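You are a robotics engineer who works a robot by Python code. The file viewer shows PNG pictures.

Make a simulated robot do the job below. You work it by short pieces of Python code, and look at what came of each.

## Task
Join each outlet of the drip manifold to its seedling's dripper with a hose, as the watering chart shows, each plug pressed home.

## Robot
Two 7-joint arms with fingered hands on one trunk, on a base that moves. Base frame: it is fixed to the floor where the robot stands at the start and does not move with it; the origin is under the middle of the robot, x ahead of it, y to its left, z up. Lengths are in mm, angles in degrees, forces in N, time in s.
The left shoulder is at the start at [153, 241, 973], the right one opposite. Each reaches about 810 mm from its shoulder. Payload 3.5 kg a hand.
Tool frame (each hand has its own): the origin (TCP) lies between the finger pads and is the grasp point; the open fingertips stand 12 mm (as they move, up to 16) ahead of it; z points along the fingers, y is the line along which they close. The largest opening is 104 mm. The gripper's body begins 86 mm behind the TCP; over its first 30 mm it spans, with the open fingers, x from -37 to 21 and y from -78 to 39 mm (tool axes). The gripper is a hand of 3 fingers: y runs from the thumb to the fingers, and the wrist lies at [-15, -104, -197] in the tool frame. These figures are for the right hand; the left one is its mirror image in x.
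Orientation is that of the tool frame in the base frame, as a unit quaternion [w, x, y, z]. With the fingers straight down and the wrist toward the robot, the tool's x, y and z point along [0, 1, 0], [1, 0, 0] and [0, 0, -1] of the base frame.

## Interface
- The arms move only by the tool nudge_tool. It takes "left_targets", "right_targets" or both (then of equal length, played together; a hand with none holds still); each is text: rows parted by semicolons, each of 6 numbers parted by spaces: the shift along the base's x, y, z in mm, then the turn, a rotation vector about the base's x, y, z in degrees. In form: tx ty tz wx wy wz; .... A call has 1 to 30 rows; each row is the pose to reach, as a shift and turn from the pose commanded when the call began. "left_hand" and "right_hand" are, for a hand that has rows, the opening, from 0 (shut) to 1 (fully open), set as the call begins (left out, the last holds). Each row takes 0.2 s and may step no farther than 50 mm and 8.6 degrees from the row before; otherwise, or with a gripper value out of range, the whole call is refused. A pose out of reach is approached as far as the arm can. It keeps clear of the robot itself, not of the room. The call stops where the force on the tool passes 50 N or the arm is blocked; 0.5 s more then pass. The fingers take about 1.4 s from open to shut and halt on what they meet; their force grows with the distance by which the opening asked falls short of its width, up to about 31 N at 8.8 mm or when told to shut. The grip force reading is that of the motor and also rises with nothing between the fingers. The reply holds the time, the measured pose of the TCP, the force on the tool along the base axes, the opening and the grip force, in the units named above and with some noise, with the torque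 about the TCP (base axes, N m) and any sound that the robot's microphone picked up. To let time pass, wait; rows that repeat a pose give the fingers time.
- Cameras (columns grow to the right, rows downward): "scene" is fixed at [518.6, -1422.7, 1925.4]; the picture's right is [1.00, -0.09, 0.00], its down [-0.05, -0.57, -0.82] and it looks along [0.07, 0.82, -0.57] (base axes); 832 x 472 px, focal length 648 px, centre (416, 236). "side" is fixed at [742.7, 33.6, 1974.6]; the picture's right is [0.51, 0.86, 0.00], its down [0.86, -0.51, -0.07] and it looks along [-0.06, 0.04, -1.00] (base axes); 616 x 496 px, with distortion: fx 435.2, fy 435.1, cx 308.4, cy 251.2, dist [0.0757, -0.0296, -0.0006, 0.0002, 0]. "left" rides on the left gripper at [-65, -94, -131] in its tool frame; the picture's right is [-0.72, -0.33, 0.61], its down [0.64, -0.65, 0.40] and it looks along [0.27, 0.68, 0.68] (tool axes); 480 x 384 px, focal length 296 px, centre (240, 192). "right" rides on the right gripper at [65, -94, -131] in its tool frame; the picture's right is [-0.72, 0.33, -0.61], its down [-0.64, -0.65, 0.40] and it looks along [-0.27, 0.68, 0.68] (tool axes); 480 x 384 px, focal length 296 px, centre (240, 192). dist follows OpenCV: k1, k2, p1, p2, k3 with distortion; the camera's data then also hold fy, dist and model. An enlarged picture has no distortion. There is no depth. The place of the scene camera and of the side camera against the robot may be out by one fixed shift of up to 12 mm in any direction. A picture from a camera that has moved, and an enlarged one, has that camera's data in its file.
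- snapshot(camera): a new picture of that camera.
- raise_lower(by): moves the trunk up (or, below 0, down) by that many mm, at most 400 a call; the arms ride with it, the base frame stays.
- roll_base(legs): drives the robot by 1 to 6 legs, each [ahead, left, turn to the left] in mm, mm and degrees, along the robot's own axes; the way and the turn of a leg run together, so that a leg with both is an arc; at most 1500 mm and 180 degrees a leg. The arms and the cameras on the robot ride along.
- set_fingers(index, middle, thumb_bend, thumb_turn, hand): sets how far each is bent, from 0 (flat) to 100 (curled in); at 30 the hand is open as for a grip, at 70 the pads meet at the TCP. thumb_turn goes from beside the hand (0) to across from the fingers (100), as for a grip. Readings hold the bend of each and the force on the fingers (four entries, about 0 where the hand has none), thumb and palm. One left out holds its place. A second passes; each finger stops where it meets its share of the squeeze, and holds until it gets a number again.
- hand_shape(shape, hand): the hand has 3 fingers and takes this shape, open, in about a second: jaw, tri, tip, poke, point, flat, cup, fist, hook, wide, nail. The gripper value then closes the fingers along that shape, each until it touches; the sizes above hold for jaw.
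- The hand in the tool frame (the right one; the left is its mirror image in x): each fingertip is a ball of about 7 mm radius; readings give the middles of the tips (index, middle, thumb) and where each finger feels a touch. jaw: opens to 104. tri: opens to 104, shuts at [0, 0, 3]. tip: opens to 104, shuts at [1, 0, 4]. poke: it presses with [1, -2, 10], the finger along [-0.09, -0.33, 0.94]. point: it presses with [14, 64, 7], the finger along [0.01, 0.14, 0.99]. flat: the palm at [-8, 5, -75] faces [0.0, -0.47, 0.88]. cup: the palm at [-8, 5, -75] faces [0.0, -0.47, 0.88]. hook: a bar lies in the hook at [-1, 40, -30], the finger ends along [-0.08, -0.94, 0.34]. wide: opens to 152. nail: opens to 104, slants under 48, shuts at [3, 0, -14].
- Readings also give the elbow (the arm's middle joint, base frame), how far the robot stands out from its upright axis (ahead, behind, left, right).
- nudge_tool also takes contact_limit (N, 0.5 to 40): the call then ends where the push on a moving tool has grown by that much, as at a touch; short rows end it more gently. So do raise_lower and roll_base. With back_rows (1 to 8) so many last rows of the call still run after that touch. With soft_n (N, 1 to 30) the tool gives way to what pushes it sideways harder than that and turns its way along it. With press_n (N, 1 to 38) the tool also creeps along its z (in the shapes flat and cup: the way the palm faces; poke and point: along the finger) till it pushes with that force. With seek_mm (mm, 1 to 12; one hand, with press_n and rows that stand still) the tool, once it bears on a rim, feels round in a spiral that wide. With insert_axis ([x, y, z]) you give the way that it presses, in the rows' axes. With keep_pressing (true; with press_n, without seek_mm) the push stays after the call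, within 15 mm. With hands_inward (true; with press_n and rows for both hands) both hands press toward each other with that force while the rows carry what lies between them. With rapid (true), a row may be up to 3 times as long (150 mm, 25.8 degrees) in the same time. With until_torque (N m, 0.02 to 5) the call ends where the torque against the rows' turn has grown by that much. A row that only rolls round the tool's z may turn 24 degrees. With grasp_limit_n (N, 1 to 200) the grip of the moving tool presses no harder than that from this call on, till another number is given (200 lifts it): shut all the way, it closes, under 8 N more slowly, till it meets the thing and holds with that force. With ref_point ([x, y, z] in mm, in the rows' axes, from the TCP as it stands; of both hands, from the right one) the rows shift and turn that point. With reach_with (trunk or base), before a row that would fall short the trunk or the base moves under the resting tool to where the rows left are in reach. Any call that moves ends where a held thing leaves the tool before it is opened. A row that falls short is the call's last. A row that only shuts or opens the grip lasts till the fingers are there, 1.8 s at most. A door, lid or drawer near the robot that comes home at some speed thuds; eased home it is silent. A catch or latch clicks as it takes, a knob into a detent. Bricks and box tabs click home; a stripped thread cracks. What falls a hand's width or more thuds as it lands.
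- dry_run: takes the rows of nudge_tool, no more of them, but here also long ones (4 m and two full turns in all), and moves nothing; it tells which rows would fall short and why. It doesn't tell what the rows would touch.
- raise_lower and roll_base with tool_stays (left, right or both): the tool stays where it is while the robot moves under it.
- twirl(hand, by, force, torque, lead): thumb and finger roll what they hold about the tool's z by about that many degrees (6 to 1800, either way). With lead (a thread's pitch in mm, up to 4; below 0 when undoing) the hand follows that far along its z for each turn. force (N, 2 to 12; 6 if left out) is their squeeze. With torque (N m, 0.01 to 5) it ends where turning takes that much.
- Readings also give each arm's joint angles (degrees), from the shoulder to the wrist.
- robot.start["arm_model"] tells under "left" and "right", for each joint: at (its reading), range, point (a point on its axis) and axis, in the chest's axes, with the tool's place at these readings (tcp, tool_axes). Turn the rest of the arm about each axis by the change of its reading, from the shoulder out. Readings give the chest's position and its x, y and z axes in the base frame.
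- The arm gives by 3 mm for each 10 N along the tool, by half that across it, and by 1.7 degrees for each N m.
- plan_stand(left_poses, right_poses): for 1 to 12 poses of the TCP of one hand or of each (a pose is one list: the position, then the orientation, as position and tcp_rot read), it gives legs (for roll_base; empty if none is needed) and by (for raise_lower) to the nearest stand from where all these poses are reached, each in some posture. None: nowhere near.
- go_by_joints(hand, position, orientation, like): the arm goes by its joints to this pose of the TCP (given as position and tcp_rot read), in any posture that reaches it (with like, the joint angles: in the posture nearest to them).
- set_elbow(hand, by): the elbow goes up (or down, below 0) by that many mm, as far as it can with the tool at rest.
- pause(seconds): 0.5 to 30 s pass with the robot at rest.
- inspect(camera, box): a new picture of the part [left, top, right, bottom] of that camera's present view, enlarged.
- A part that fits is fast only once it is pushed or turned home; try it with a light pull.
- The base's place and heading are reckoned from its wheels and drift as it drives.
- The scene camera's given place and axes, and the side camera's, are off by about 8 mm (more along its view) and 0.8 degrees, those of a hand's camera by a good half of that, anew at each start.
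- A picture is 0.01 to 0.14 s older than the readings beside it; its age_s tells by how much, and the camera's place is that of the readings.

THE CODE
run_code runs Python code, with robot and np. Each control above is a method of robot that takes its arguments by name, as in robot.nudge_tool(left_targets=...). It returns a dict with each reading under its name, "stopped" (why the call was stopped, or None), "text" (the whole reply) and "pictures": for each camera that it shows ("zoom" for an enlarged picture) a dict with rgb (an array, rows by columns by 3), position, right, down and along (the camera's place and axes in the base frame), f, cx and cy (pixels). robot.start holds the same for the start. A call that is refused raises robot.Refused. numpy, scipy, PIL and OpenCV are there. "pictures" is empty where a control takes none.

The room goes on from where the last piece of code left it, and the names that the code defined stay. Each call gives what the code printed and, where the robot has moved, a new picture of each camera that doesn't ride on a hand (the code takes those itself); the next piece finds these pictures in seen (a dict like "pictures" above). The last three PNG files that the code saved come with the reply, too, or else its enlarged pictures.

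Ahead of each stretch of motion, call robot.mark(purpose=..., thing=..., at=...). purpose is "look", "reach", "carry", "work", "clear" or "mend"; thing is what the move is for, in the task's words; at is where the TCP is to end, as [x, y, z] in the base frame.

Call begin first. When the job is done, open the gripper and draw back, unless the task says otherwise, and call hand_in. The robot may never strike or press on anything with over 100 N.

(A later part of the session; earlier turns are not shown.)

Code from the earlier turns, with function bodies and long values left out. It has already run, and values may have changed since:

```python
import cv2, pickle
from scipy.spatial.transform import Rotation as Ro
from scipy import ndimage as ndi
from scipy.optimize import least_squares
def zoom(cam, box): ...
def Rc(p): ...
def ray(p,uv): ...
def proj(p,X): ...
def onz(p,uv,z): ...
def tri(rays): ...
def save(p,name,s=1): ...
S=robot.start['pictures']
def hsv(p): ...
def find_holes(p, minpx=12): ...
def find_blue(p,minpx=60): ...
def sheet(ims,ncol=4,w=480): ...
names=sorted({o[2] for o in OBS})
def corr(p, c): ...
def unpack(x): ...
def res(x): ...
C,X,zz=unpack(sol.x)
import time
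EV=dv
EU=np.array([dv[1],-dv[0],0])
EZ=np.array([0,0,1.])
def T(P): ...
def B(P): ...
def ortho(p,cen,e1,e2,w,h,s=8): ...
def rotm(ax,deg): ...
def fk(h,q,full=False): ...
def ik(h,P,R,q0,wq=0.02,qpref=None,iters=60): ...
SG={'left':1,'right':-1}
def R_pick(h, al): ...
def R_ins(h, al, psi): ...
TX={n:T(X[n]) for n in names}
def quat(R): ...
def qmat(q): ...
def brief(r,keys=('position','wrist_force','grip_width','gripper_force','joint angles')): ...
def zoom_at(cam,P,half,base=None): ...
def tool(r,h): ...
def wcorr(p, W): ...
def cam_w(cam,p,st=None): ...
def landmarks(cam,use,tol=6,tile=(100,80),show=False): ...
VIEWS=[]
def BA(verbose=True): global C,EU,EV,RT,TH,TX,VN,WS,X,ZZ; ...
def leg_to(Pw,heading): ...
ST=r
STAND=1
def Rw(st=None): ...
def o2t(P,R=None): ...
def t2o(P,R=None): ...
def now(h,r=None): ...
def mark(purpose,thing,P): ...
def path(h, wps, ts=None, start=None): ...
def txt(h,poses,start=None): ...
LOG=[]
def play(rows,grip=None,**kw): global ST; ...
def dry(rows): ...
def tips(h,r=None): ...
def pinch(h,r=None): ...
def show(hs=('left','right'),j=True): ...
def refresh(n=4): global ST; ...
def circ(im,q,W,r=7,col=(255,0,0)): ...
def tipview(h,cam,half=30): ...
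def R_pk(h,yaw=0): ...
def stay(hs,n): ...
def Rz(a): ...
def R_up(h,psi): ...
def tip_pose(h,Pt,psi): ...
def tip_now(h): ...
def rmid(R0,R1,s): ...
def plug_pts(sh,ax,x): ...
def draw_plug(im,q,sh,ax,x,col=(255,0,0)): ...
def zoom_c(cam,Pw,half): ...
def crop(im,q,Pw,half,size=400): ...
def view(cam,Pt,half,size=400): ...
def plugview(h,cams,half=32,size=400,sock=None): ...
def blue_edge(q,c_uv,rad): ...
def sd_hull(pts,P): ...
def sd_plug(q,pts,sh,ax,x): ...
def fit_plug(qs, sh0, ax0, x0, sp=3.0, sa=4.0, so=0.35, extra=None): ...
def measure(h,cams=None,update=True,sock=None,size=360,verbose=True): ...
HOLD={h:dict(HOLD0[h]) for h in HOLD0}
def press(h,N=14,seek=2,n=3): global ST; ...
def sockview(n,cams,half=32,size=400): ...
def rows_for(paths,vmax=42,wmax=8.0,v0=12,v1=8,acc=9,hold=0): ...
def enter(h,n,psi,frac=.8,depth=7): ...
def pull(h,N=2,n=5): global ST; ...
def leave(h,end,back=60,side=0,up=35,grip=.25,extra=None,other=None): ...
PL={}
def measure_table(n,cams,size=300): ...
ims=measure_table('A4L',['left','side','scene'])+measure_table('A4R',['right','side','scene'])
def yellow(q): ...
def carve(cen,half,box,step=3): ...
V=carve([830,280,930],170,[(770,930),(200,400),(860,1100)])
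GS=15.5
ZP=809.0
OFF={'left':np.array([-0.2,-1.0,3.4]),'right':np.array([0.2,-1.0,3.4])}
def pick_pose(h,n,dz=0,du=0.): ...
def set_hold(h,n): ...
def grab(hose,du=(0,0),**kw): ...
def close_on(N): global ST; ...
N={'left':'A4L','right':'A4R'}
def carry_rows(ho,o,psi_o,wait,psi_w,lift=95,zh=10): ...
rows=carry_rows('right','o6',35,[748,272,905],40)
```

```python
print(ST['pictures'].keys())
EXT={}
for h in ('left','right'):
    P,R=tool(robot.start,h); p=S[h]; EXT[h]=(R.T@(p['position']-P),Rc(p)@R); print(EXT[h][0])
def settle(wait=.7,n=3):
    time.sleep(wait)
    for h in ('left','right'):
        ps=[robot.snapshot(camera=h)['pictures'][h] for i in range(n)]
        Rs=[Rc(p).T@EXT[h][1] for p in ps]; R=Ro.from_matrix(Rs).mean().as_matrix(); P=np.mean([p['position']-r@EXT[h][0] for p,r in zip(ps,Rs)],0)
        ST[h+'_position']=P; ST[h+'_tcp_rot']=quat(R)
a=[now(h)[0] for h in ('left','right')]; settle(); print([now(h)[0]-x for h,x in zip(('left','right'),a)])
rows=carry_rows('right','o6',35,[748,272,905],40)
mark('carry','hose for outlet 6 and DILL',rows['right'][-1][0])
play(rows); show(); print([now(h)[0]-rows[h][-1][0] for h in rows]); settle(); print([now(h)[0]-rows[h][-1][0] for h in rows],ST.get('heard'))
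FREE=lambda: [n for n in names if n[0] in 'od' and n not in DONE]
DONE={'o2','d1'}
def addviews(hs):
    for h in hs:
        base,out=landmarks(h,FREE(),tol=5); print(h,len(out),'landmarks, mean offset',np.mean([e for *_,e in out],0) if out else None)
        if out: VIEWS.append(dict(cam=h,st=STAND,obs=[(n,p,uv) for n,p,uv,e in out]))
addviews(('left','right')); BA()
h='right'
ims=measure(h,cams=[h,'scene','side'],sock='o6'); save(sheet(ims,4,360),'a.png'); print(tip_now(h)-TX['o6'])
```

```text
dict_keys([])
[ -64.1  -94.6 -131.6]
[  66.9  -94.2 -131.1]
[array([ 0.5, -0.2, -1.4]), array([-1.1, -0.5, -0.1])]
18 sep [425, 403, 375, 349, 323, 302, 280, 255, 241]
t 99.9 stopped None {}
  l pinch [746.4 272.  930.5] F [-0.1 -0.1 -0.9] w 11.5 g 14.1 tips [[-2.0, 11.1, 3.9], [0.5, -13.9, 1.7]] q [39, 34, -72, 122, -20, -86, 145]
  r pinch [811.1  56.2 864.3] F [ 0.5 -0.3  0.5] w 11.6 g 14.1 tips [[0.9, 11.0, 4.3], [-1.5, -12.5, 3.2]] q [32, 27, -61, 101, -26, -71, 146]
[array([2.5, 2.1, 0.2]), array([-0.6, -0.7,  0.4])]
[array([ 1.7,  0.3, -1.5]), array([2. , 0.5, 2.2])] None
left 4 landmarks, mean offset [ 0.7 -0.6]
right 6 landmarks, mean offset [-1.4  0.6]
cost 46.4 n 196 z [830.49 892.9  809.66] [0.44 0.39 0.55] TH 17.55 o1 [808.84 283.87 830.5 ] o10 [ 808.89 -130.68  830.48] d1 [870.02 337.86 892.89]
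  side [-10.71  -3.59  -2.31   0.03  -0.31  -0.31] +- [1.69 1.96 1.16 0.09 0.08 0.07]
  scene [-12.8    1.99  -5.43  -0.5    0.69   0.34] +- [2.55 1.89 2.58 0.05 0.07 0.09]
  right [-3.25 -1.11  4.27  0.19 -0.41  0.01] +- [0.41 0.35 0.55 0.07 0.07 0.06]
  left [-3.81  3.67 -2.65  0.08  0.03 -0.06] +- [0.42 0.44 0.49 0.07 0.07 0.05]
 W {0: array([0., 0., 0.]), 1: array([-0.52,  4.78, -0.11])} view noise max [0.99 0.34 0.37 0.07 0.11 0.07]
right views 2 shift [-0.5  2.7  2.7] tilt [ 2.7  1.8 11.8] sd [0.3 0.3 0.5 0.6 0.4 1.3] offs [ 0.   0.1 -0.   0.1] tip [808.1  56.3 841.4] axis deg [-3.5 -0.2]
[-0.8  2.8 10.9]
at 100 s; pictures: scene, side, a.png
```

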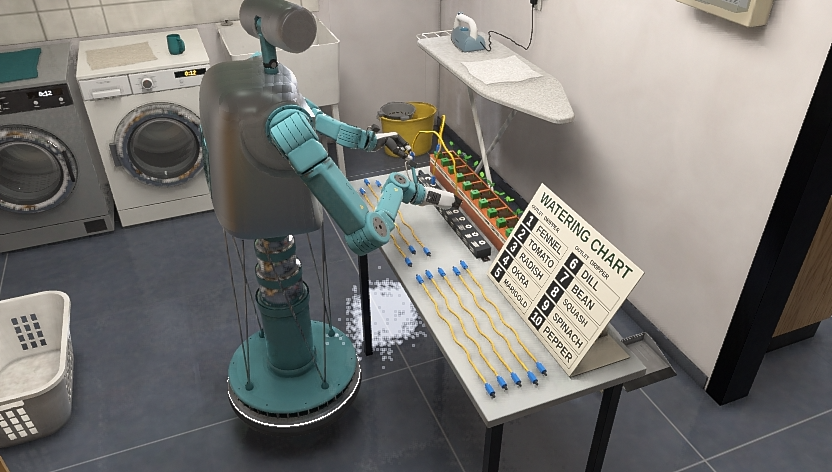

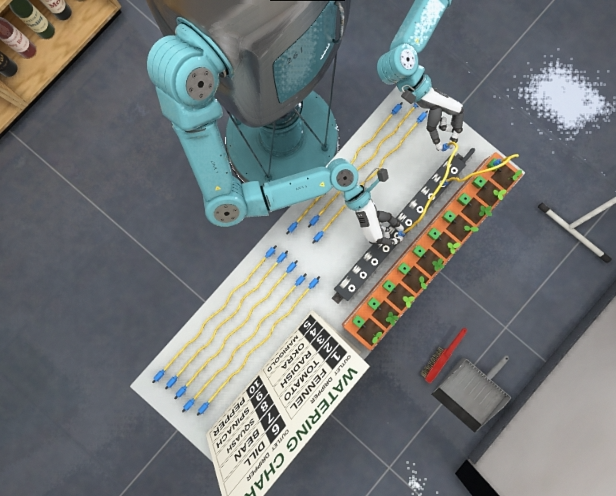

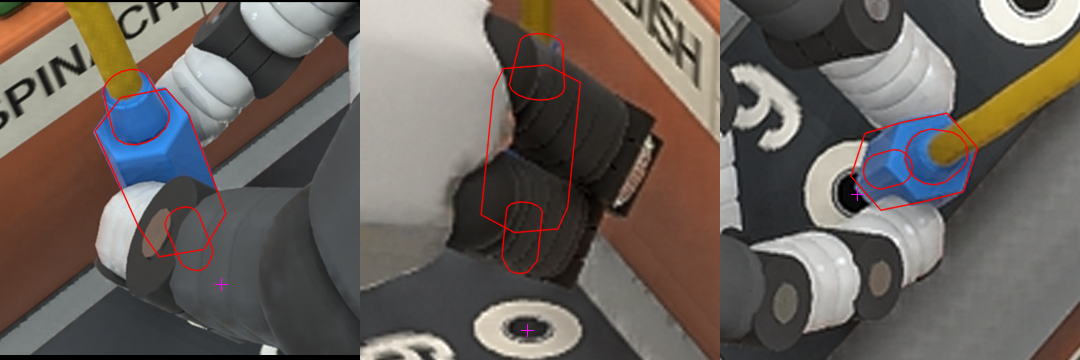

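```python
EXT['left']=(np.array([-65.,-94,-131]),EXT['left'][1]); EXT['right']=(np.array([65.,-94,-131]),EXT['right'][1])
LABEL=dict(zip([f'd{i}' for i in range(1,11)],'TOMATO OKRA FENNEL DILL RADISH SPINACH MARIGOLD PEPPER BEAN SQUASH'.split()))
def nm(n): return f'outlet {n[1:]}' if n[0]=='o' else f'the {LABEL[n]} dripper'
def enter(h,n,psi,frac=.7,depth=8):
    P,R=now(h); R1=rmid(R,R_up(h,psi),frac); tl=HOLD[h]['sh']+11*HOLD[h]['ax']; t0=tip_now(h); z0=(t0-TX[n])[2]
    ang=np.degrees(Ro.from_matrix(R1@R.T).magnitude()); rows=[]
    if ang>6:
        Rm=rmid(R,R1,.5); rows.append(((TX[n]+[0,0,max(3,z0-3)]+t0)/2-Rm@tl,Rm))
    for z in ([z0-4] if z0>9 else [])+[3,0,-3.5,-depth]: rows.append((TX[n]+[0,0,z]-R1@tl,R1))
    return play({h:rows},contact_limit=5)
def plug_in(h,n,psi,**kw):
    mark('work',f'press plug into {nm(n)}',TX[n]+[0,0,12])
    enter(h,n,psi,**kw); show((h,),False); d=tip_now(h)-TX[n]; print('tip',d,ST.get('heard'))
    snap='snap' in str(ST.get('heard'))
    if ST['stopped'] and d[2]>-6.5: print('NOT ENTERED'); return False
    if not snap:
        press(h,13,seek=0,n=5); print('tip',tip_now(h)-TX[n],'F',T(ST[h+'_wrist_force'])); snap='snap' in str(ST.get('heard'))
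    if not snap: print('NO SNAP'); return False
    mark('work',f'light pull on the plug in {nm(n)}',now(h)[0]+[0,0,3])
    pull(h,1.5,4); DONE.add(n); return True
ok=plug_in('right','o6',35)
save(sheet(sockview('o6',[h,'scene','side'],size=330),3,330),'a.png')
```

```text
t 101.6 stopped stopped in row 5 (right hand): the force on the tool changed by as much as was asked; the commanded pose now lies on the row's line, as far along as the tool got {}
  r pinch [809.6  51.2 852.5] F [-1.8  1.4  0.1] w 11.1 g 21.9 tips [[0.9, 12.2, 2.9], [0.8, -12.5, 2.1]]
tip [-0.1  1.  -0.9] None
NOT ENTERED
at 102 s; pictures: scene, side, a.png
```

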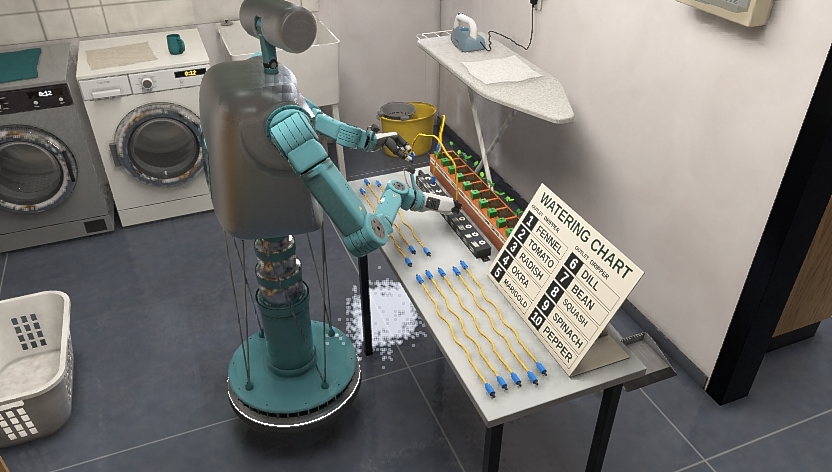

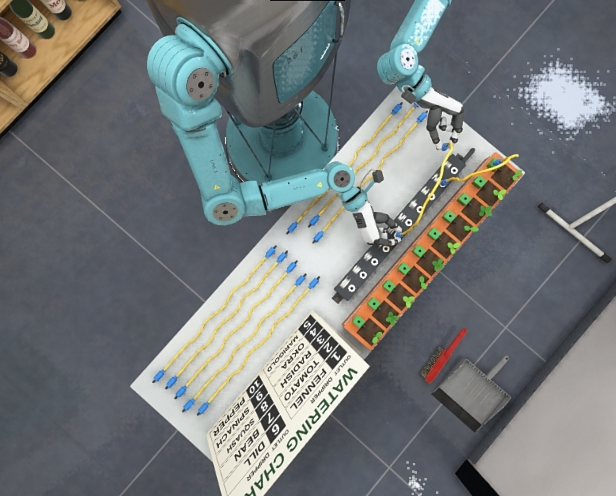

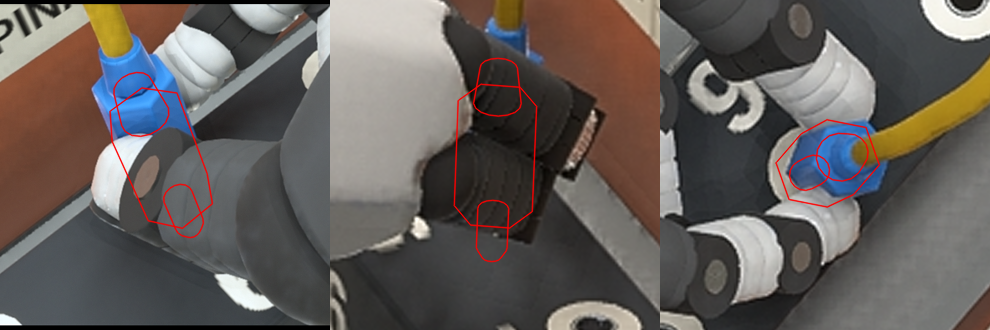

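```python
t0=time.time(); ims=measure(h,cams=[h,'scene','side'],sock='o6',size=400); save(sheet(ims,4,400),'a.png'); print(tip_now(h)-TX['o6'],time.time()-t0)
print(ST['right_touch'],ST['right_finger forces'],ST['right_fingertips'])
```

```text
right views 3 shift [ 0.3 -0.8 -1.4] tilt [1.  1.7 1.4] sd [0.3 0.3 0.4 0.4 0.4 1. ] offs [-0.4  0.1  0.2 -0.1 -0.5 -0. ] tip [808.3  54.1 828.3] axis deg [-2.5  1.1]
[-0.6  0.6 -2.2] 27.81377077102661
[[0.6, 7.6, 3.6], None, [0.5, -7.5, 4.3]] [18.2, 0.0, 0.0, 0.1, 19.7, 0.1] [[0.9, 12.2, 2.9], [-8.5, -2.8, -58.5], [0.8, -12.5, 2.1]]
at 103 s; pictures: a.png
```

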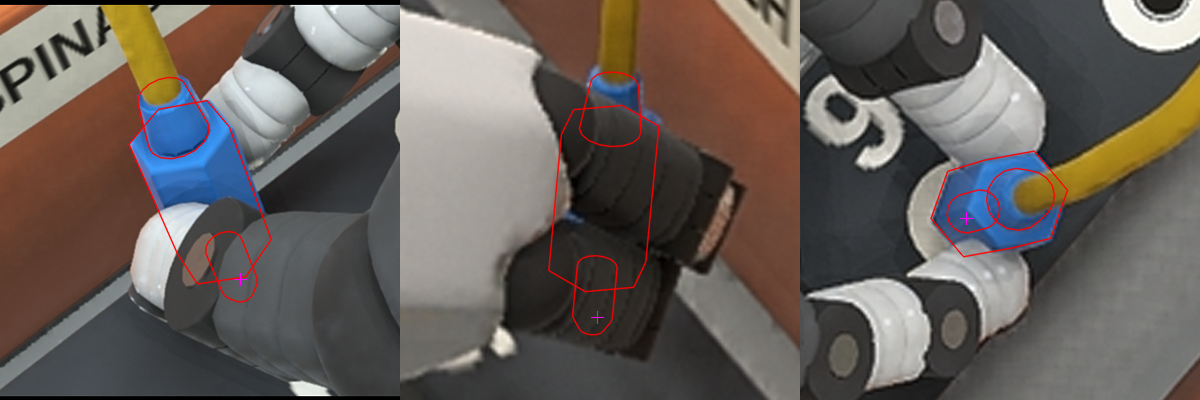

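```python
press(h,13,seek=2); show((h,),False); print(tip_now(h)-TX['o6'])
if 'snap' in str(ST.get('heard')):
    mark('work','light pull on the plug in outlet 6',now(h)[0]+[0,0,3]); pull(h,1.5,4); DONE.add('o6')
save(sheet(sockview('o6',[h,'scene','side'],size=330),3,330),'a.png')
```

```text
{'stopped': None, 'time_s': 120.0, 'the right tool went since the first touch': [-1.7, 0.6, -2.0]}
t 120.0 stopped None {}
  r pinch [806.7  51.6 846.3] F [-6.5  0.2  4.9] w 9.7 g 31.4 tips [[0.4, 7.9, 3.9], [-1.5, -11.0, 1.0]]
[-2.   0.4 -7.2]
at 120 s; pictures: scene, side, a.png
```

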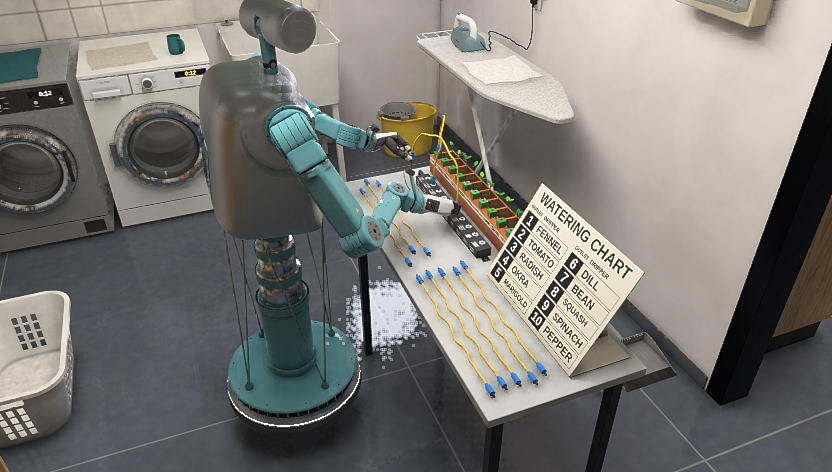

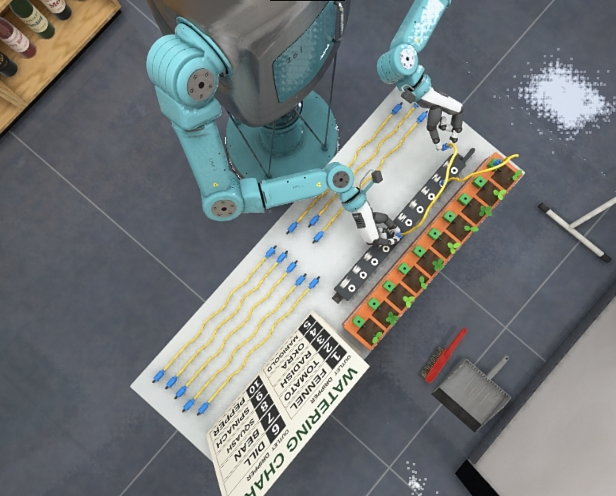

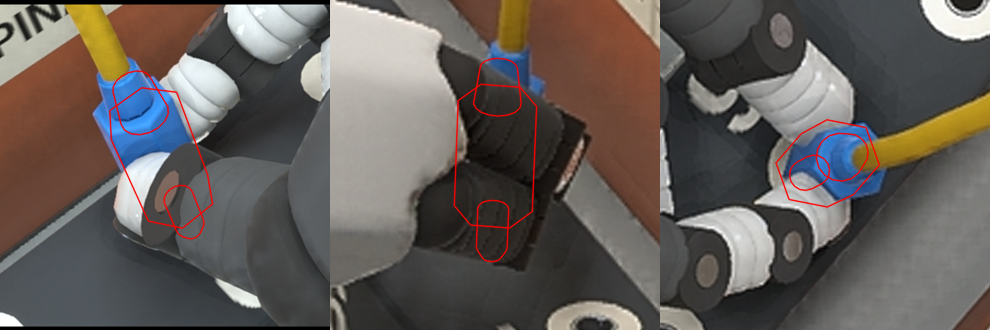

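```python
def press(h,N=13,n=5,shift=(0,0,0),seek=0):
    global ST
    d=Rw().T@B(shift); row=f'{d[0]:.2f} {d[1]:.2f} {d[2]:.2f} 0 0 0'; a=dict(press_n=N,insert_axis=[0,0,-1])
    if seek: a['seek_mm']=seek
    ST=robot.nudge_tool(**{h+'_targets':'; '.join([row]*n)},**a); LOG.append(ST['text'])
    print('press:',ST['stopped'],ST['time_s'],'heard',ST.get('heard'))
mark('work','press plug into outlet 6',TX['o6']+[0,0,12])
press(h,14,shift=(-1.2,0,0)); show((h,),False); print(tip_now(h)-TX['o6'],ST['right_touch'],ST['right_finger forces'])
if 'snap' in str(ST.get('heard')):
    mark('work','light pull on the plug in outlet 6',now(h)[0]+[0,0,3]); pull(h,1.5,4); DONE.add('o6')
save(sheet(sockview('o6',[h,'scene','side'],size=330),3,330),'a.png')
```

```text
press: None 121.5 heard snap
t 121.5 stopped None {}
  r pinch [807.5  52.6 842.1] F [-5.6  1.5 10.4] w 9.7 g 30.7 tips [[0.4, 7.9, 3.9], [-1.5, -11.0, 1.0]]
[ -1.2   1.5 -11.4] [[1.2, 7.5, 2.7], None, [0.3, -5.8, 4.1]] [24.6, 0.1, 0.0, 0.1, 27.3, 0.0]
pull: moved [-0.9  0.1  1.6] F [-3.2  1.9 -5.3] mean [-3.55, 0.63, -0.17] None None
at 123 s; pictures: scene, side, a.png
```

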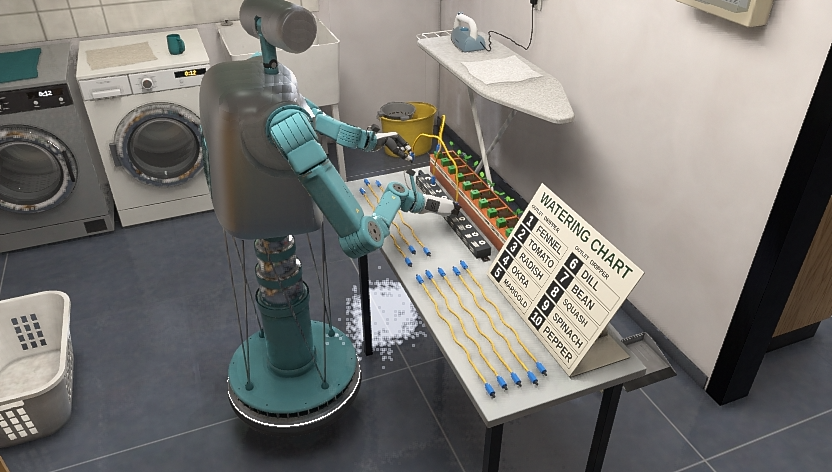

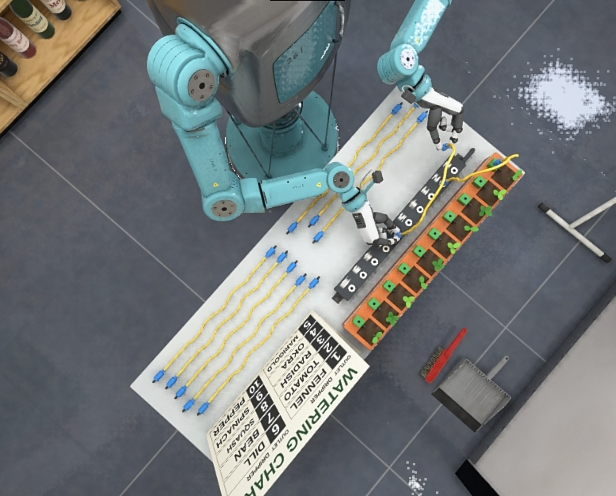

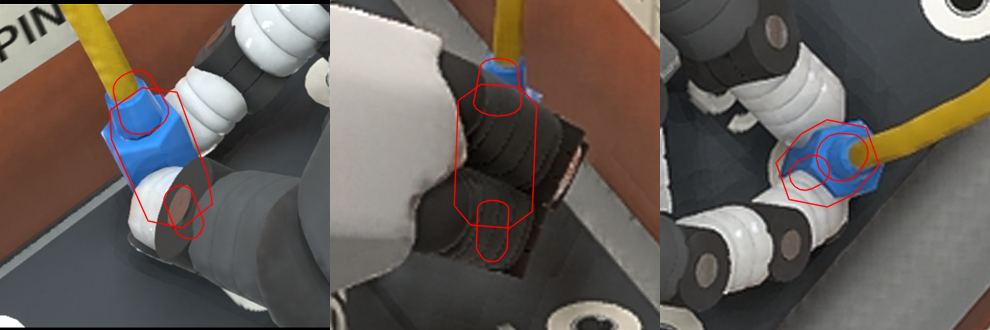

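```python
def join(a,b,delay):
    # a, b: {hand: rows}; b starts after 'delay' rows
    (ha,ra),(hb,rb)=next(iter(a.items())),next(iter(b.items())); rb=[now(hb)]*delay+rb; n=max(len(ra),len(rb))
    return {ha:ra+[ra[-1]]*(n-len(ra)),hb:rb+[rb[-1]]*(n-len(rb))}
def gap(rows):
    pts=np.array([[0,0,0],[-15,-104,-197],[65,-94,-131],[0,-50,-120],[0,30,-60]],float); out=[]
    for (Pl,Rl),(Pr,Rr) in zip(rows['left'],rows['right']):
        A=Pl+(pts*[-1,1,1])@Rl.T; Bq=Pr+pts@Rr.T; rad=np.array([15,55,25,40,20])
        out.append(round((np.linalg.norm(A[:,None]-Bq[None],axis=2)-rad[:,None]-rad[None]).min()))
    return out
ra=leave('right',pick_pose('right','A3R',55),back=60,side=-15,up=35)
h='left'
rb=rows_for({h:path(h,[tip_pose(h,[772,180,912],28),tip_pose(h,[830,163,914],25),tip_pose(h,TX['d4']+[0,0,7],25)])},vmax=32,v1=4)
rows=join(ra,rb,9); print(len(rows[h]),gap(rows),dry(rows)[:200])
```

```text
21 [137, 137, 137, 140, 149, 168, 186, 192, 194, 177, 152, 111, 71, 54, 57, 69, 78, 82, 73, 67, 64] every row is in reach
left fingertips at the last pose, as now bent (base frame): [[782.0, 424.0, 925.0], [724.0, 415.0, 953.0], [776.0, 401.0, 923.0]]
right fingertips at the last pose, as now bent (
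at 123 s; pictures: scene, side
```

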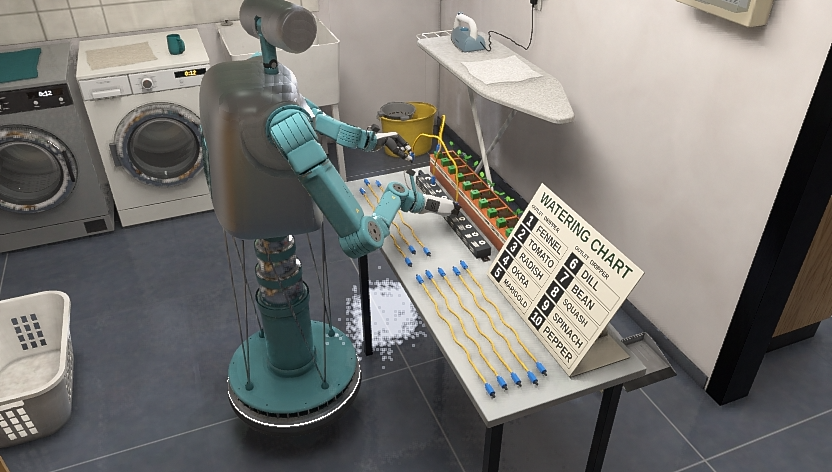

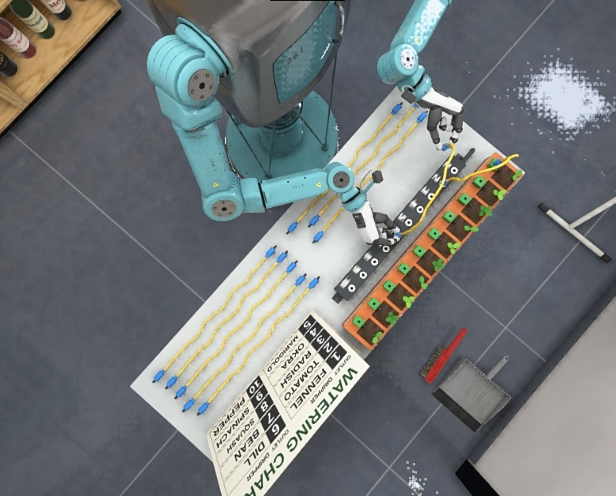

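```python
ims=measure(h,cams=[h,'scene','side'],size=300)
rb=rows_for({h:path(h,[tip_pose(h,[772,180,912],28),tip_pose(h,[830,163,914],25),tip_pose(h,TX['d4']+[0,0,6],25)])},vmax=32,v1=4)
rows=join(ra,rb,9)
mark('carry','plug into the DILL dripper',rows[h][-1][0])
play(rows,grip={'right':.23}); settle(); show(); print(ST.get('heard'))
addviews(('left','right')); BA(False)
ims+=measure(h,cams=[h,'scene','side'],sock='d4',size=300); save(sheet(ims+sockview('o6',['scene','side'],size=300),4,300),'a.png'); print(tip_now(h)-TX['d4'])
```

```text
left views 3 shift [-2.2 -1.4  1. ] tilt [ 6.   2.8 44. ] sd [0.2 0.3 0.4 0.3 0.7 0.9] offs [ 0.2  0.2  0.1  0.1  0.2 -0.3] tip [744.6 274.2 907.3] axis deg [-2.5  6.3]
t 128.6 stopped None {}
  l pinch [870.1 165.6 920.9] F [-0.6 -0.6 -0.3] w 8.6 g 13.7 tips [[-1.0, 10.1, 3.6], [2.5, -13.2, 3.4]] q [47, -1, -65, 75, -29, -82, 154]
  r pinch [653.6 -85.  868.2] F [ 1.  -0.5  0.2] w 23.1 g 0.1 tips [[-0.1, 19.1, 4.4], [-0.5, -19.8, 3.5]] q [46, 44, -78, 127, -1, -108, 57]
None
left 2 landmarks, mean offset [-0.2  1. ]
right 4 landmarks, mean offset [0.5 1.4]
left views 3 shift [ 1.3 -0.1 -1.5] tilt [-0.3  1.9  7.3] sd [0.3 0.4 0.4 0.5 0.7 1.1] offs [-0.1 -0.1 -0.1  0.1  0.1  0.1] tip [871.8 163.6 897.1] axis deg [1.8 0.4]
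[1.7 0.1 4.2]
at 129 s; pictures: scene, side, a.png
```

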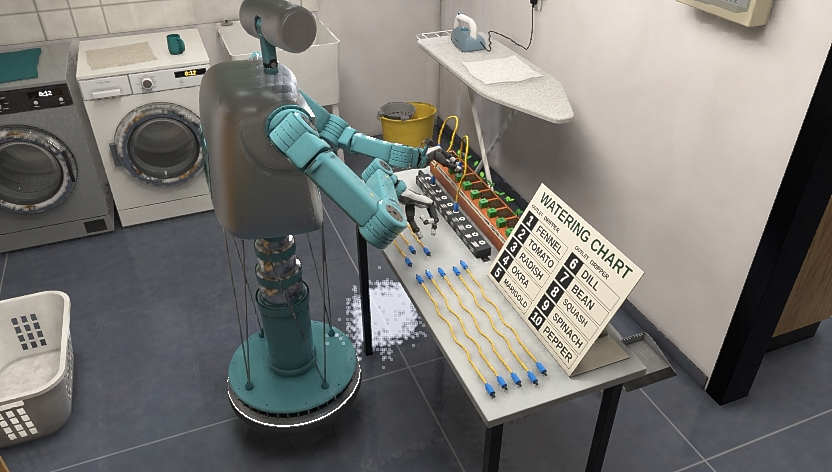

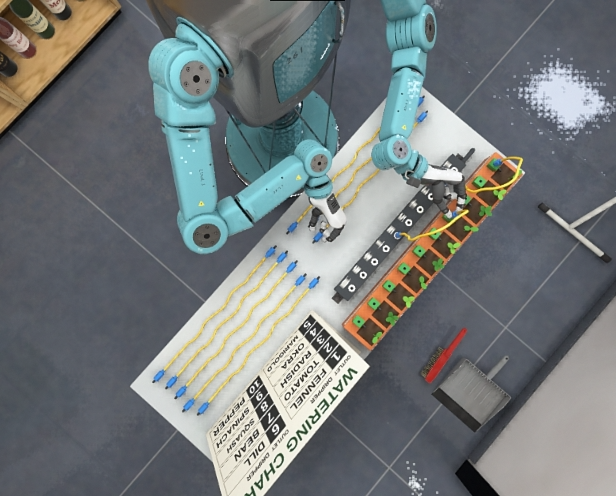

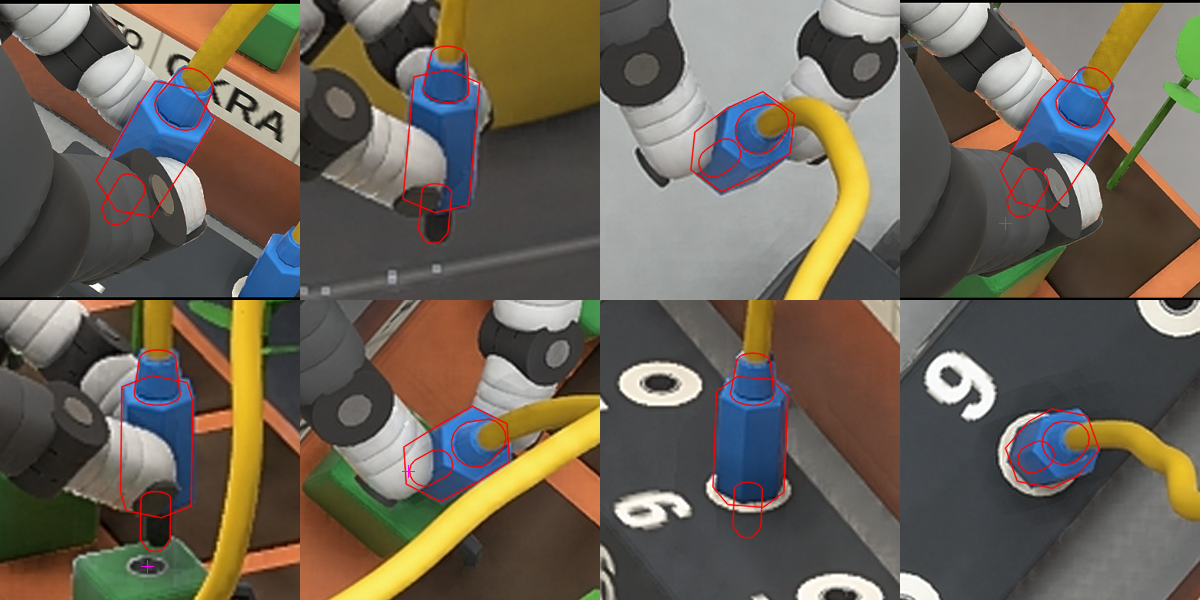

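```python
def enter(h,n,psi,frac=.7,depth=7,bias=(0,0)):
    P,R=now(h); R1=rmid(R,R_up(h,psi),frac); tl=HOLD[h]['sh']+11*HOLD[h]['ax']; t0=tip_now(h); z0=(t0-TX[n])[2]
    ang=np.degrees(Ro.from_matrix(R1@R.T).magnitude()); rows=[]; G=TX[n]+[bias[0],bias[1],0]
    if ang>6:
        Rm=rmid(R,R1,.5); rows.append(((G+[0,0,max(3,z0-3)]+t0)/2-Rm@tl,Rm))
    for z in ([z0-4] if z0>9 else [])+[min(3.5,z0),1,-2.5,-depth]: rows.append((G+[0,0,z]-R1@tl,R1))
    return play({h:rows},contact_limit=6)
def home(h,n,**kw):
    press(h,13,**kw); print('tip',tip_now(h)-TX[n],'F',T(ST[h+'_wrist_force']))
    if 'snap' not in str(ST.get('heard')): print('NO SNAP'); return False
    mark('work',f'light pull on the plug in {nm(n)}',now(h)[0]+[0,0,3])
    pull(h,1.5,4); DONE.add(n); return True
def plug_in(h,n,psi,**kw):
    mark('work',f'press plug into {nm(n)}',TX[n]+[0,0,12])
    enter(h,n,psi,**kw); show((h,),False); d=tip_now(h)-TX[n]; print('tip',d,ST.get('heard'))
    if ST['stopped'] and d[2]>-4: print('NOT ENTERED'); return False
    return home(h,n)
ok=plug_in('left','d4',25)
save(sheet(sockview('d4',[h,'scene','side'],size=300),3,300),'a.png')
```

```text
t 129.9 stopped None {}
  l pinch [869.7 164.5 911.4] F [-1.   0.3  3.8] w 7.5 g 23.8 tips [[-1.0, 10.1, 3.6], [0.6, -13.3, 3.3]]
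tip [ 0.3 -0.8 -6.1] None
press: None 131.2 heard None
tip [-0.3 -2.3 -9.4] F [-2.5  3.1 12.4]
NO SNAP
at 131 s; pictures: scene, side, a.png
```

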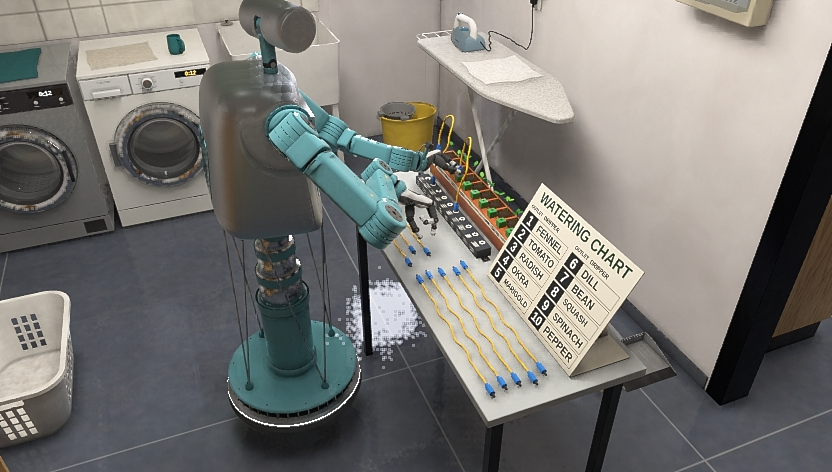

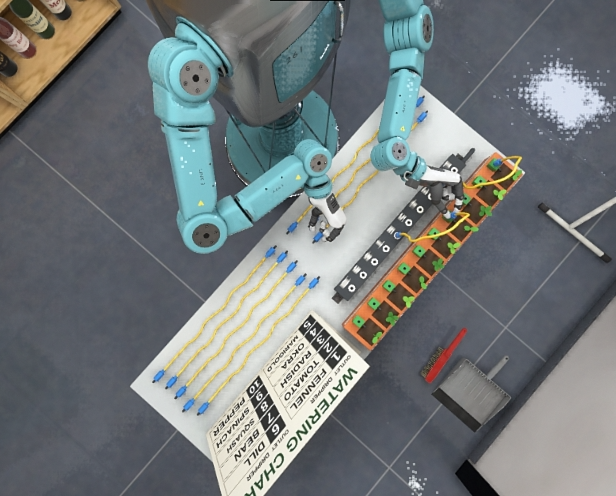

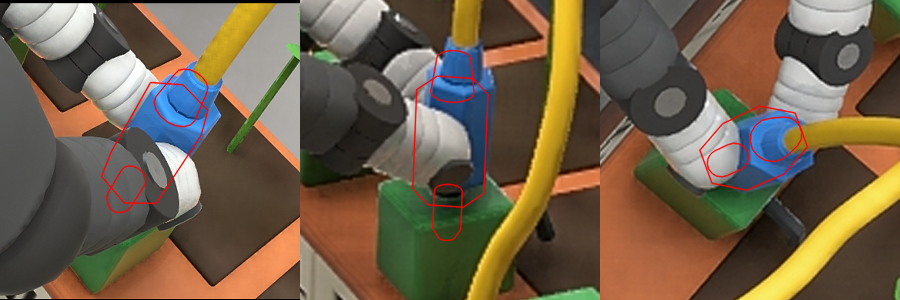

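```python
ims=measure(h,cams=[h,'scene','side'],sock='d4',size=400); save(sheet(ims,4,400),'a.png'); print(tip_now(h)-TX['d4'])
P,R=now(h); print(ST['left_touch'],ST['left_finger forces'],[P+R@np.array(t)-TX['d4'] for t in ST['left_touch'] if t is not None],[P+R@t-TX['d4'] for t in tips(h)[[0,2]]])
```

```text
left views 3 shift [2.2 2.2 0.7] tilt [ 2.7 -2.9  3.8] sd [0.3 0.4 0.4 0.6 0.6 0.9] offs [-0.  -0.3  0.2  0.3 -0.2 -0.1] tip [870.5 164.2 884.2] axis deg [-2.2  2.1]
[ 0.3  0.7 -8.7]
[[-0.8, 7.4, 5.3], None, [0.3, -7.9, 4.4]] [31.2, 0.0, 0.1, 0.0, 30.7, 0.1] [array([ 4. ,  7. , 14.5]), array([-3.3, -6.5, 14.7])] [array([ 3.8, 10.1, 15.4]), array([-6.2, -8.3, 15.1])]
at 131 s; pictures: a.png
```

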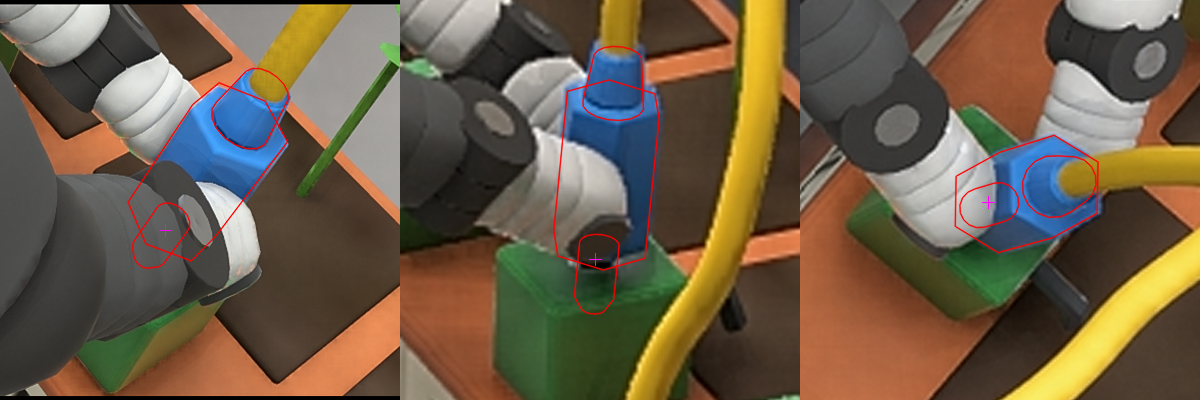

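```python
def home(h,n,N=17,**kw):
    press(h,N,**kw); print('tip',tip_now(h)-TX[n],'F',T(ST[h+'_wrist_force']))
    if 'snap' not in str(ST.get('heard')): print('NO SNAP'); return False
    mark('work',f'light pull on the plug in {nm(n)}',now(h)[0]+[0,0,3])
    pull(h,1.5,4); DONE.add(n); return True
mark('work','press plug into the DILL dripper',TX['d4']+[0,0,12])
ok=home(h,'d4',shift=(-1.1,1.0,0),n=4)
save(sheet(sockview('d4',[h,'scene','side'],size=300),3,300),'a.png')
```

```text
Traceback (most recent call last):
  File "code50", line 8, in <module>
    ok=home(h,'d4',shift=(-1.1,1.0,0),n=4)
TypeError: home() got multiple values for argument 'n'
at 131 s; pictures: none, as the robot has not moved
```

```python
def home(h,s,N=17,**kw):
    press(h,N,**kw); print('tip',tip_now(h)-TX[s],'F',T(ST[h+'_wrist_force']))
    if 'snap' not in str(ST.get('heard')): print('NO SNAP'); return False
    mark('work',f'light pull on the plug in {nm(s)}',now(h)[0]+[0,0,3])
    pull(h,1.5,4); DONE.add(s); return True
ok=home(h,'d4',shift=(-1.1,1.0,0),n=4)
save(sheet(sockview('d4',[h,'scene','side'],size=300),3,300),'a.png')
```

```text
press: None 132.2 heard snap
tip [ -0.6   1.3 -13.1] F [-2.7  1.  14.3]
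pull: moved [2.3 1.  3.4] F [-2.6 -2.5 -8.1] mean [-0.52, -1.05, -0.05] None None
at 133 s; pictures: scene, side, a.png
```

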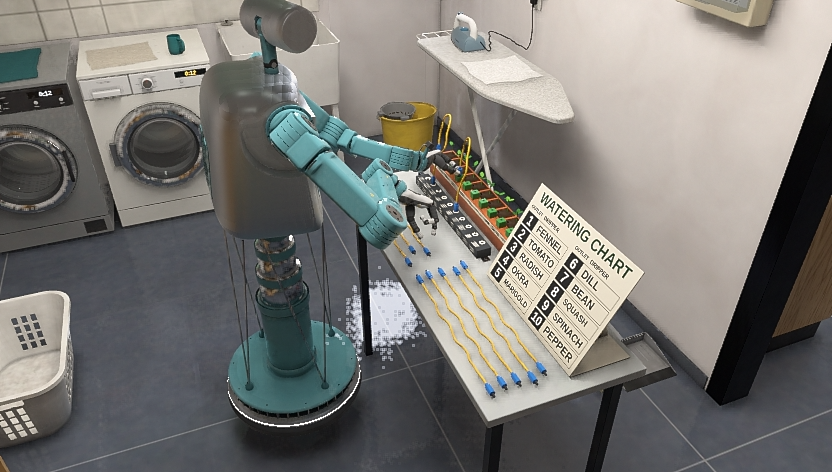

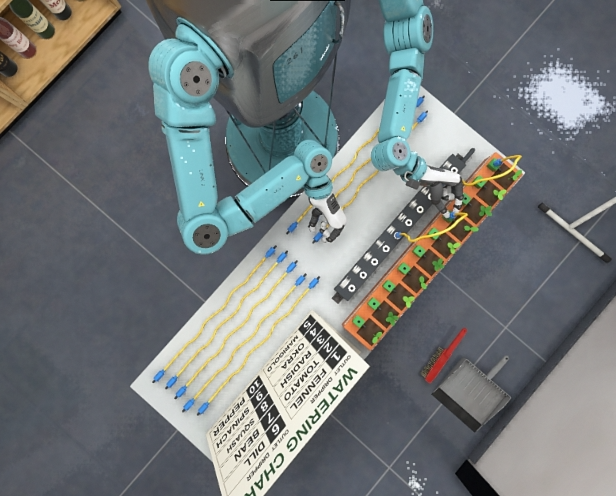

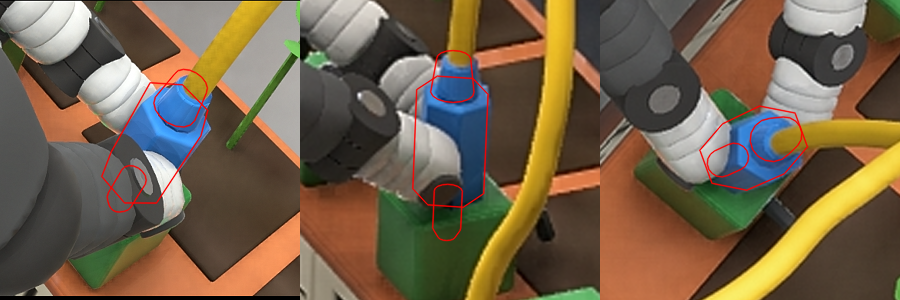

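```python
def pull(h,N=3):
    global ST
    P0=now(h)[0]; F=ST[h+'_wrist_force'][2]; dz=(max(F,0)+N)*0.3
    ST=robot.nudge_tool(**{h+'_targets':f'0 0 {dz*.6:.2f} 0 0 0; 0 0 {dz:.2f} 0 0 0'}); LOG.append(ST['text'])
    print('pull: asked',round(dz,1),'moved',now(h)[0]-P0,'F',T(ST[h+'_wrist_force']),ST.get('heard'),ST['stopped'])
P,R=now(h); Eh=pick_pose('left','A3L',40)
rows=leave(h,Eh,back=70,side=-18,up=18,extra=[(np.array([735,215,925.]),rmid(R,Eh[1],.25))]); print(len(rows[h]))
mark('clear','plug in the DILL dripper',Eh[0])
play(rows,grip={h:.23}); settle(); show(); print(ST.get('heard'))
addviews(('left',)); BA(False)
ims=measure_table('A3L',['left','side'])+measure_table('A3R',['right','side','scene'])
save(sheet(ims+sockview('d4',['scene','side'],size=300)+sockview('d1',['scene'],size=300),4,250),'a.png')
save(sheet([view('scene',[830,200,940],190,450)['rgb'],view('side',[830,200,940],190,450)['rgb']],2,450),'b.png')
```

```text
21
t 140.0 stopped None {}
  l pinch [649.3 344.3 850. ] F [-0.2  0.1 -0.7] w 26.2 g 0.0 tips [[-0.4, 18.3, 3.6], [0.3, -20.3, 2.4]] q [33, 22, -68, 117, -19, -115, 44]
  r pinch [653.8 -85.2 868. ] F [-0.2 -0.9  0.2] w 23.1 g 0.1 tips [[-0.1, 19.1, 4.4], [-0.5, -19.8, 3.5]] q [46, 44, -78, 127, -1, -108, 57]
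None
left 1 landmarks, mean offset [ 0.1 -1.4]
A3L views 1 shift [ 0.9 -1.3 -0.2] axis [ 1.5 -0.5] roll -8 sd [0.4 0.8 0.5 0.8 0.7 1. ] offs [-0.2  0.1]
A3R views 3 shift [ 0.5 -0.3 -0.9] axis [0.3 0.5] roll 1 sd [0.2 0.3 0.3 0.5 0.3 0.7] offs [-0.3 -0.3 -0.6  0.6 -0.2 -0.8]
at 140 s; pictures: scene, side, a.png, b.png
```

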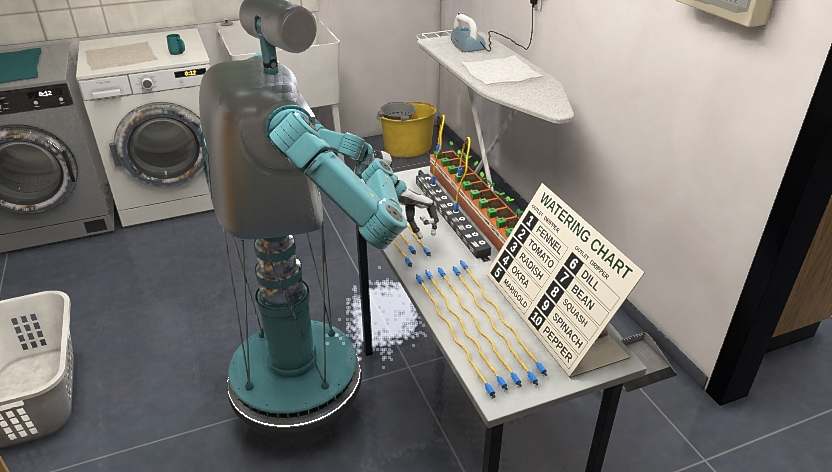

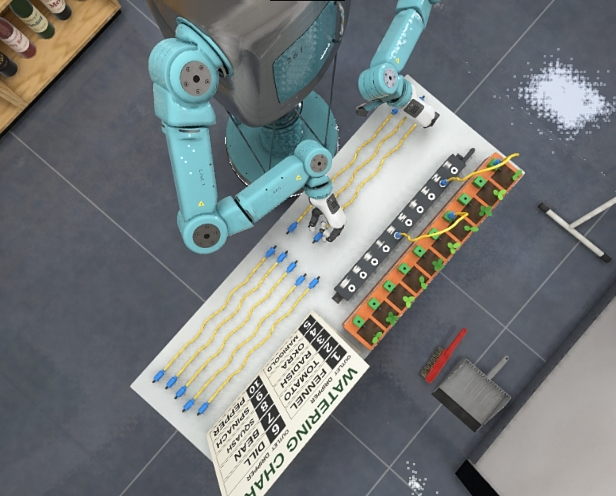

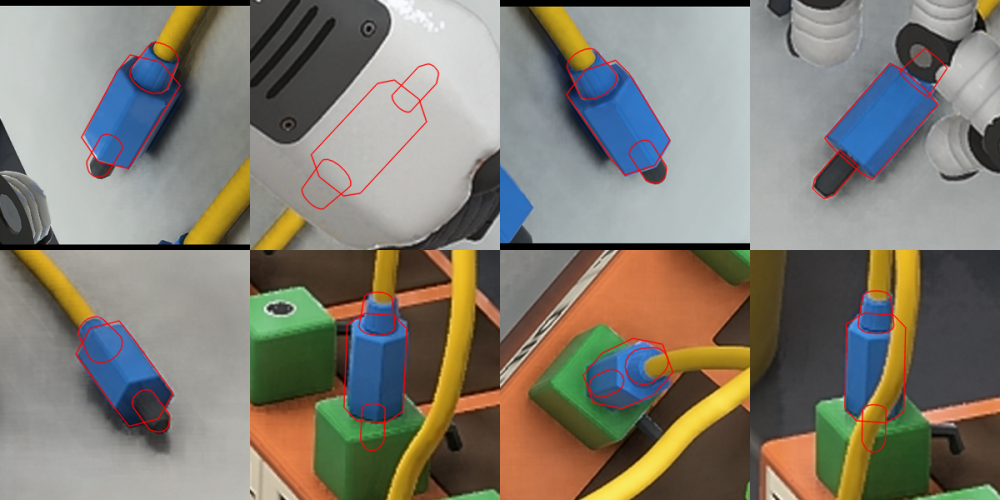

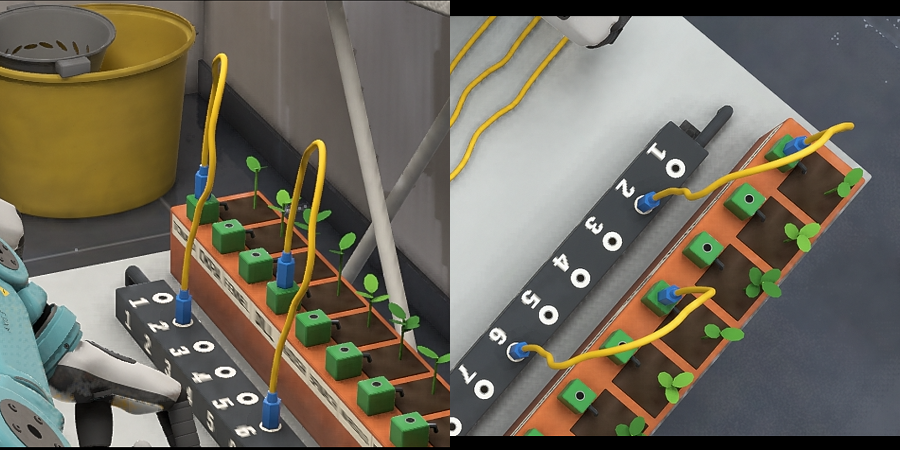

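```python
from skimage.morphology import skeletonize if False else None
```

```text
Traceback (most recent call last):
  File "code53", line 2
    from skimage.morphology import skeletonize if False else None
                                               ^^
SyntaxError: invalid syntax
at 140 s; pictures: none, as the robot has not moved
```

```python
ARCH={}
def arch0(a,b,L=403,n=41):
    A=TX[a]+[0,0,32]; Bq=TX[b]+[0,0,32]; e=Bq-A; e[2]=0; D=np.linalg.norm(e); e/=D; s=(np.arange(n-1)+.5)/(n-1); ds=L/(n-1)
    def f(th): return np.r_[np.diff(np.r_[np.pi/2,th,-np.pi/2]),(np.cos(th).sum()*ds-D)*.5,(np.sin(th).sum()*ds-(Bq-A)[2])*.5]
    th=least_squares(f,np.pi/2-np.pi*s).x
    return A+np.r_[0,np.cumsum(np.cos(th))][:,None]*ds*e+np.r_[0,np.cumsum(np.sin(th))][:,None]*ds*EZ
def fit_arch(a,b,qs,init=None):
    P0=arch0(a,b) if init is None else init; n=len(P0); DT=[]
    for q in qs:
        m=yellow(q); s=q['f']/np.linalg.norm(B(P0[20])-q['position'])
        m&=~ndi.binary_dilation(ndi.binary_opening(m,np.ones((int(13*s),)*2)),iterations=2)
        DT.append((ndi.gaussian_filter(ndi.distance_transform_edt(~m)-.6*ndi.distance_transform_edt(m),1)/s+1.6).clip(0,25))
    def f(x,w):
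        d=np.vstack([np.zeros(3),x.reshape(-1,3),np.zeros(3)]); P=P0+d; r=[np.diff(d,2,axis=0).ravel()*w,d.ravel()/40,(np.linalg.norm(np.diff(P,axis=0),axis=1)-403/(n-1))*2,d[[1,-2]].ravel()]
        for q,D in zip(qs,DT):
            uv=proj(q,B(P))-.5; v=ndi.map_coordinates(D,[uv[:,1],uv[:,0]],order=1,mode='nearest'); r.append(v/np.sqrt(np.sqrt(1+(v/5)**2)))
        return np.concatenate(r)
    x=np.zeros(3*(n-2))
    for w in (6,2,.8): x=least_squares(f,x,args=(w,),diff_step=None,max_nfev=30,x_scale=2.).x
    ARCH[a]=P0+np.vstack([np.zeros(3),x.reshape(-1,3),np.zeros(3)]); return ARCH[a]
qs=[view(c,[830,200,940],200,600) for c in ('scene','side')]; ims=[q['rgb'].copy() for q in qs]
for a,b in (('o2','d1'),('o6','d4')):
    P=fit_arch(a,b,qs); print(a,np.round(P[::4]).astype(int).tolist())
    for q,im in zip(qs,ims):
        for uv in proj(q,B(P)): cv2.circle(im,(int(uv[0]),int(uv[1])),1,(255,0,0),-1)
save(sheet(ims,2,500),'a.png')
```

```text
o2 [[809, 237, 862], [812, 234, 902], [816, 225, 941], [822, 214, 980], [825, 217, 1019], [840, 237, 1050], [857, 272, 1056], [866, 306, 1038], [874, 326, 1004], [873, 335, 965], [870, 338, 925]]
o6 [[809, 53, 862], [813, 51, 902], [820, 43, 941], [826, 33, 980], [831, 37, 1019], [846, 58, 1049], [862, 93, 1055], [871, 127, 1036], [875, 150, 1003], [874, 161, 965], [870, 163, 925]]
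at 140 s; pictures: a.png
```

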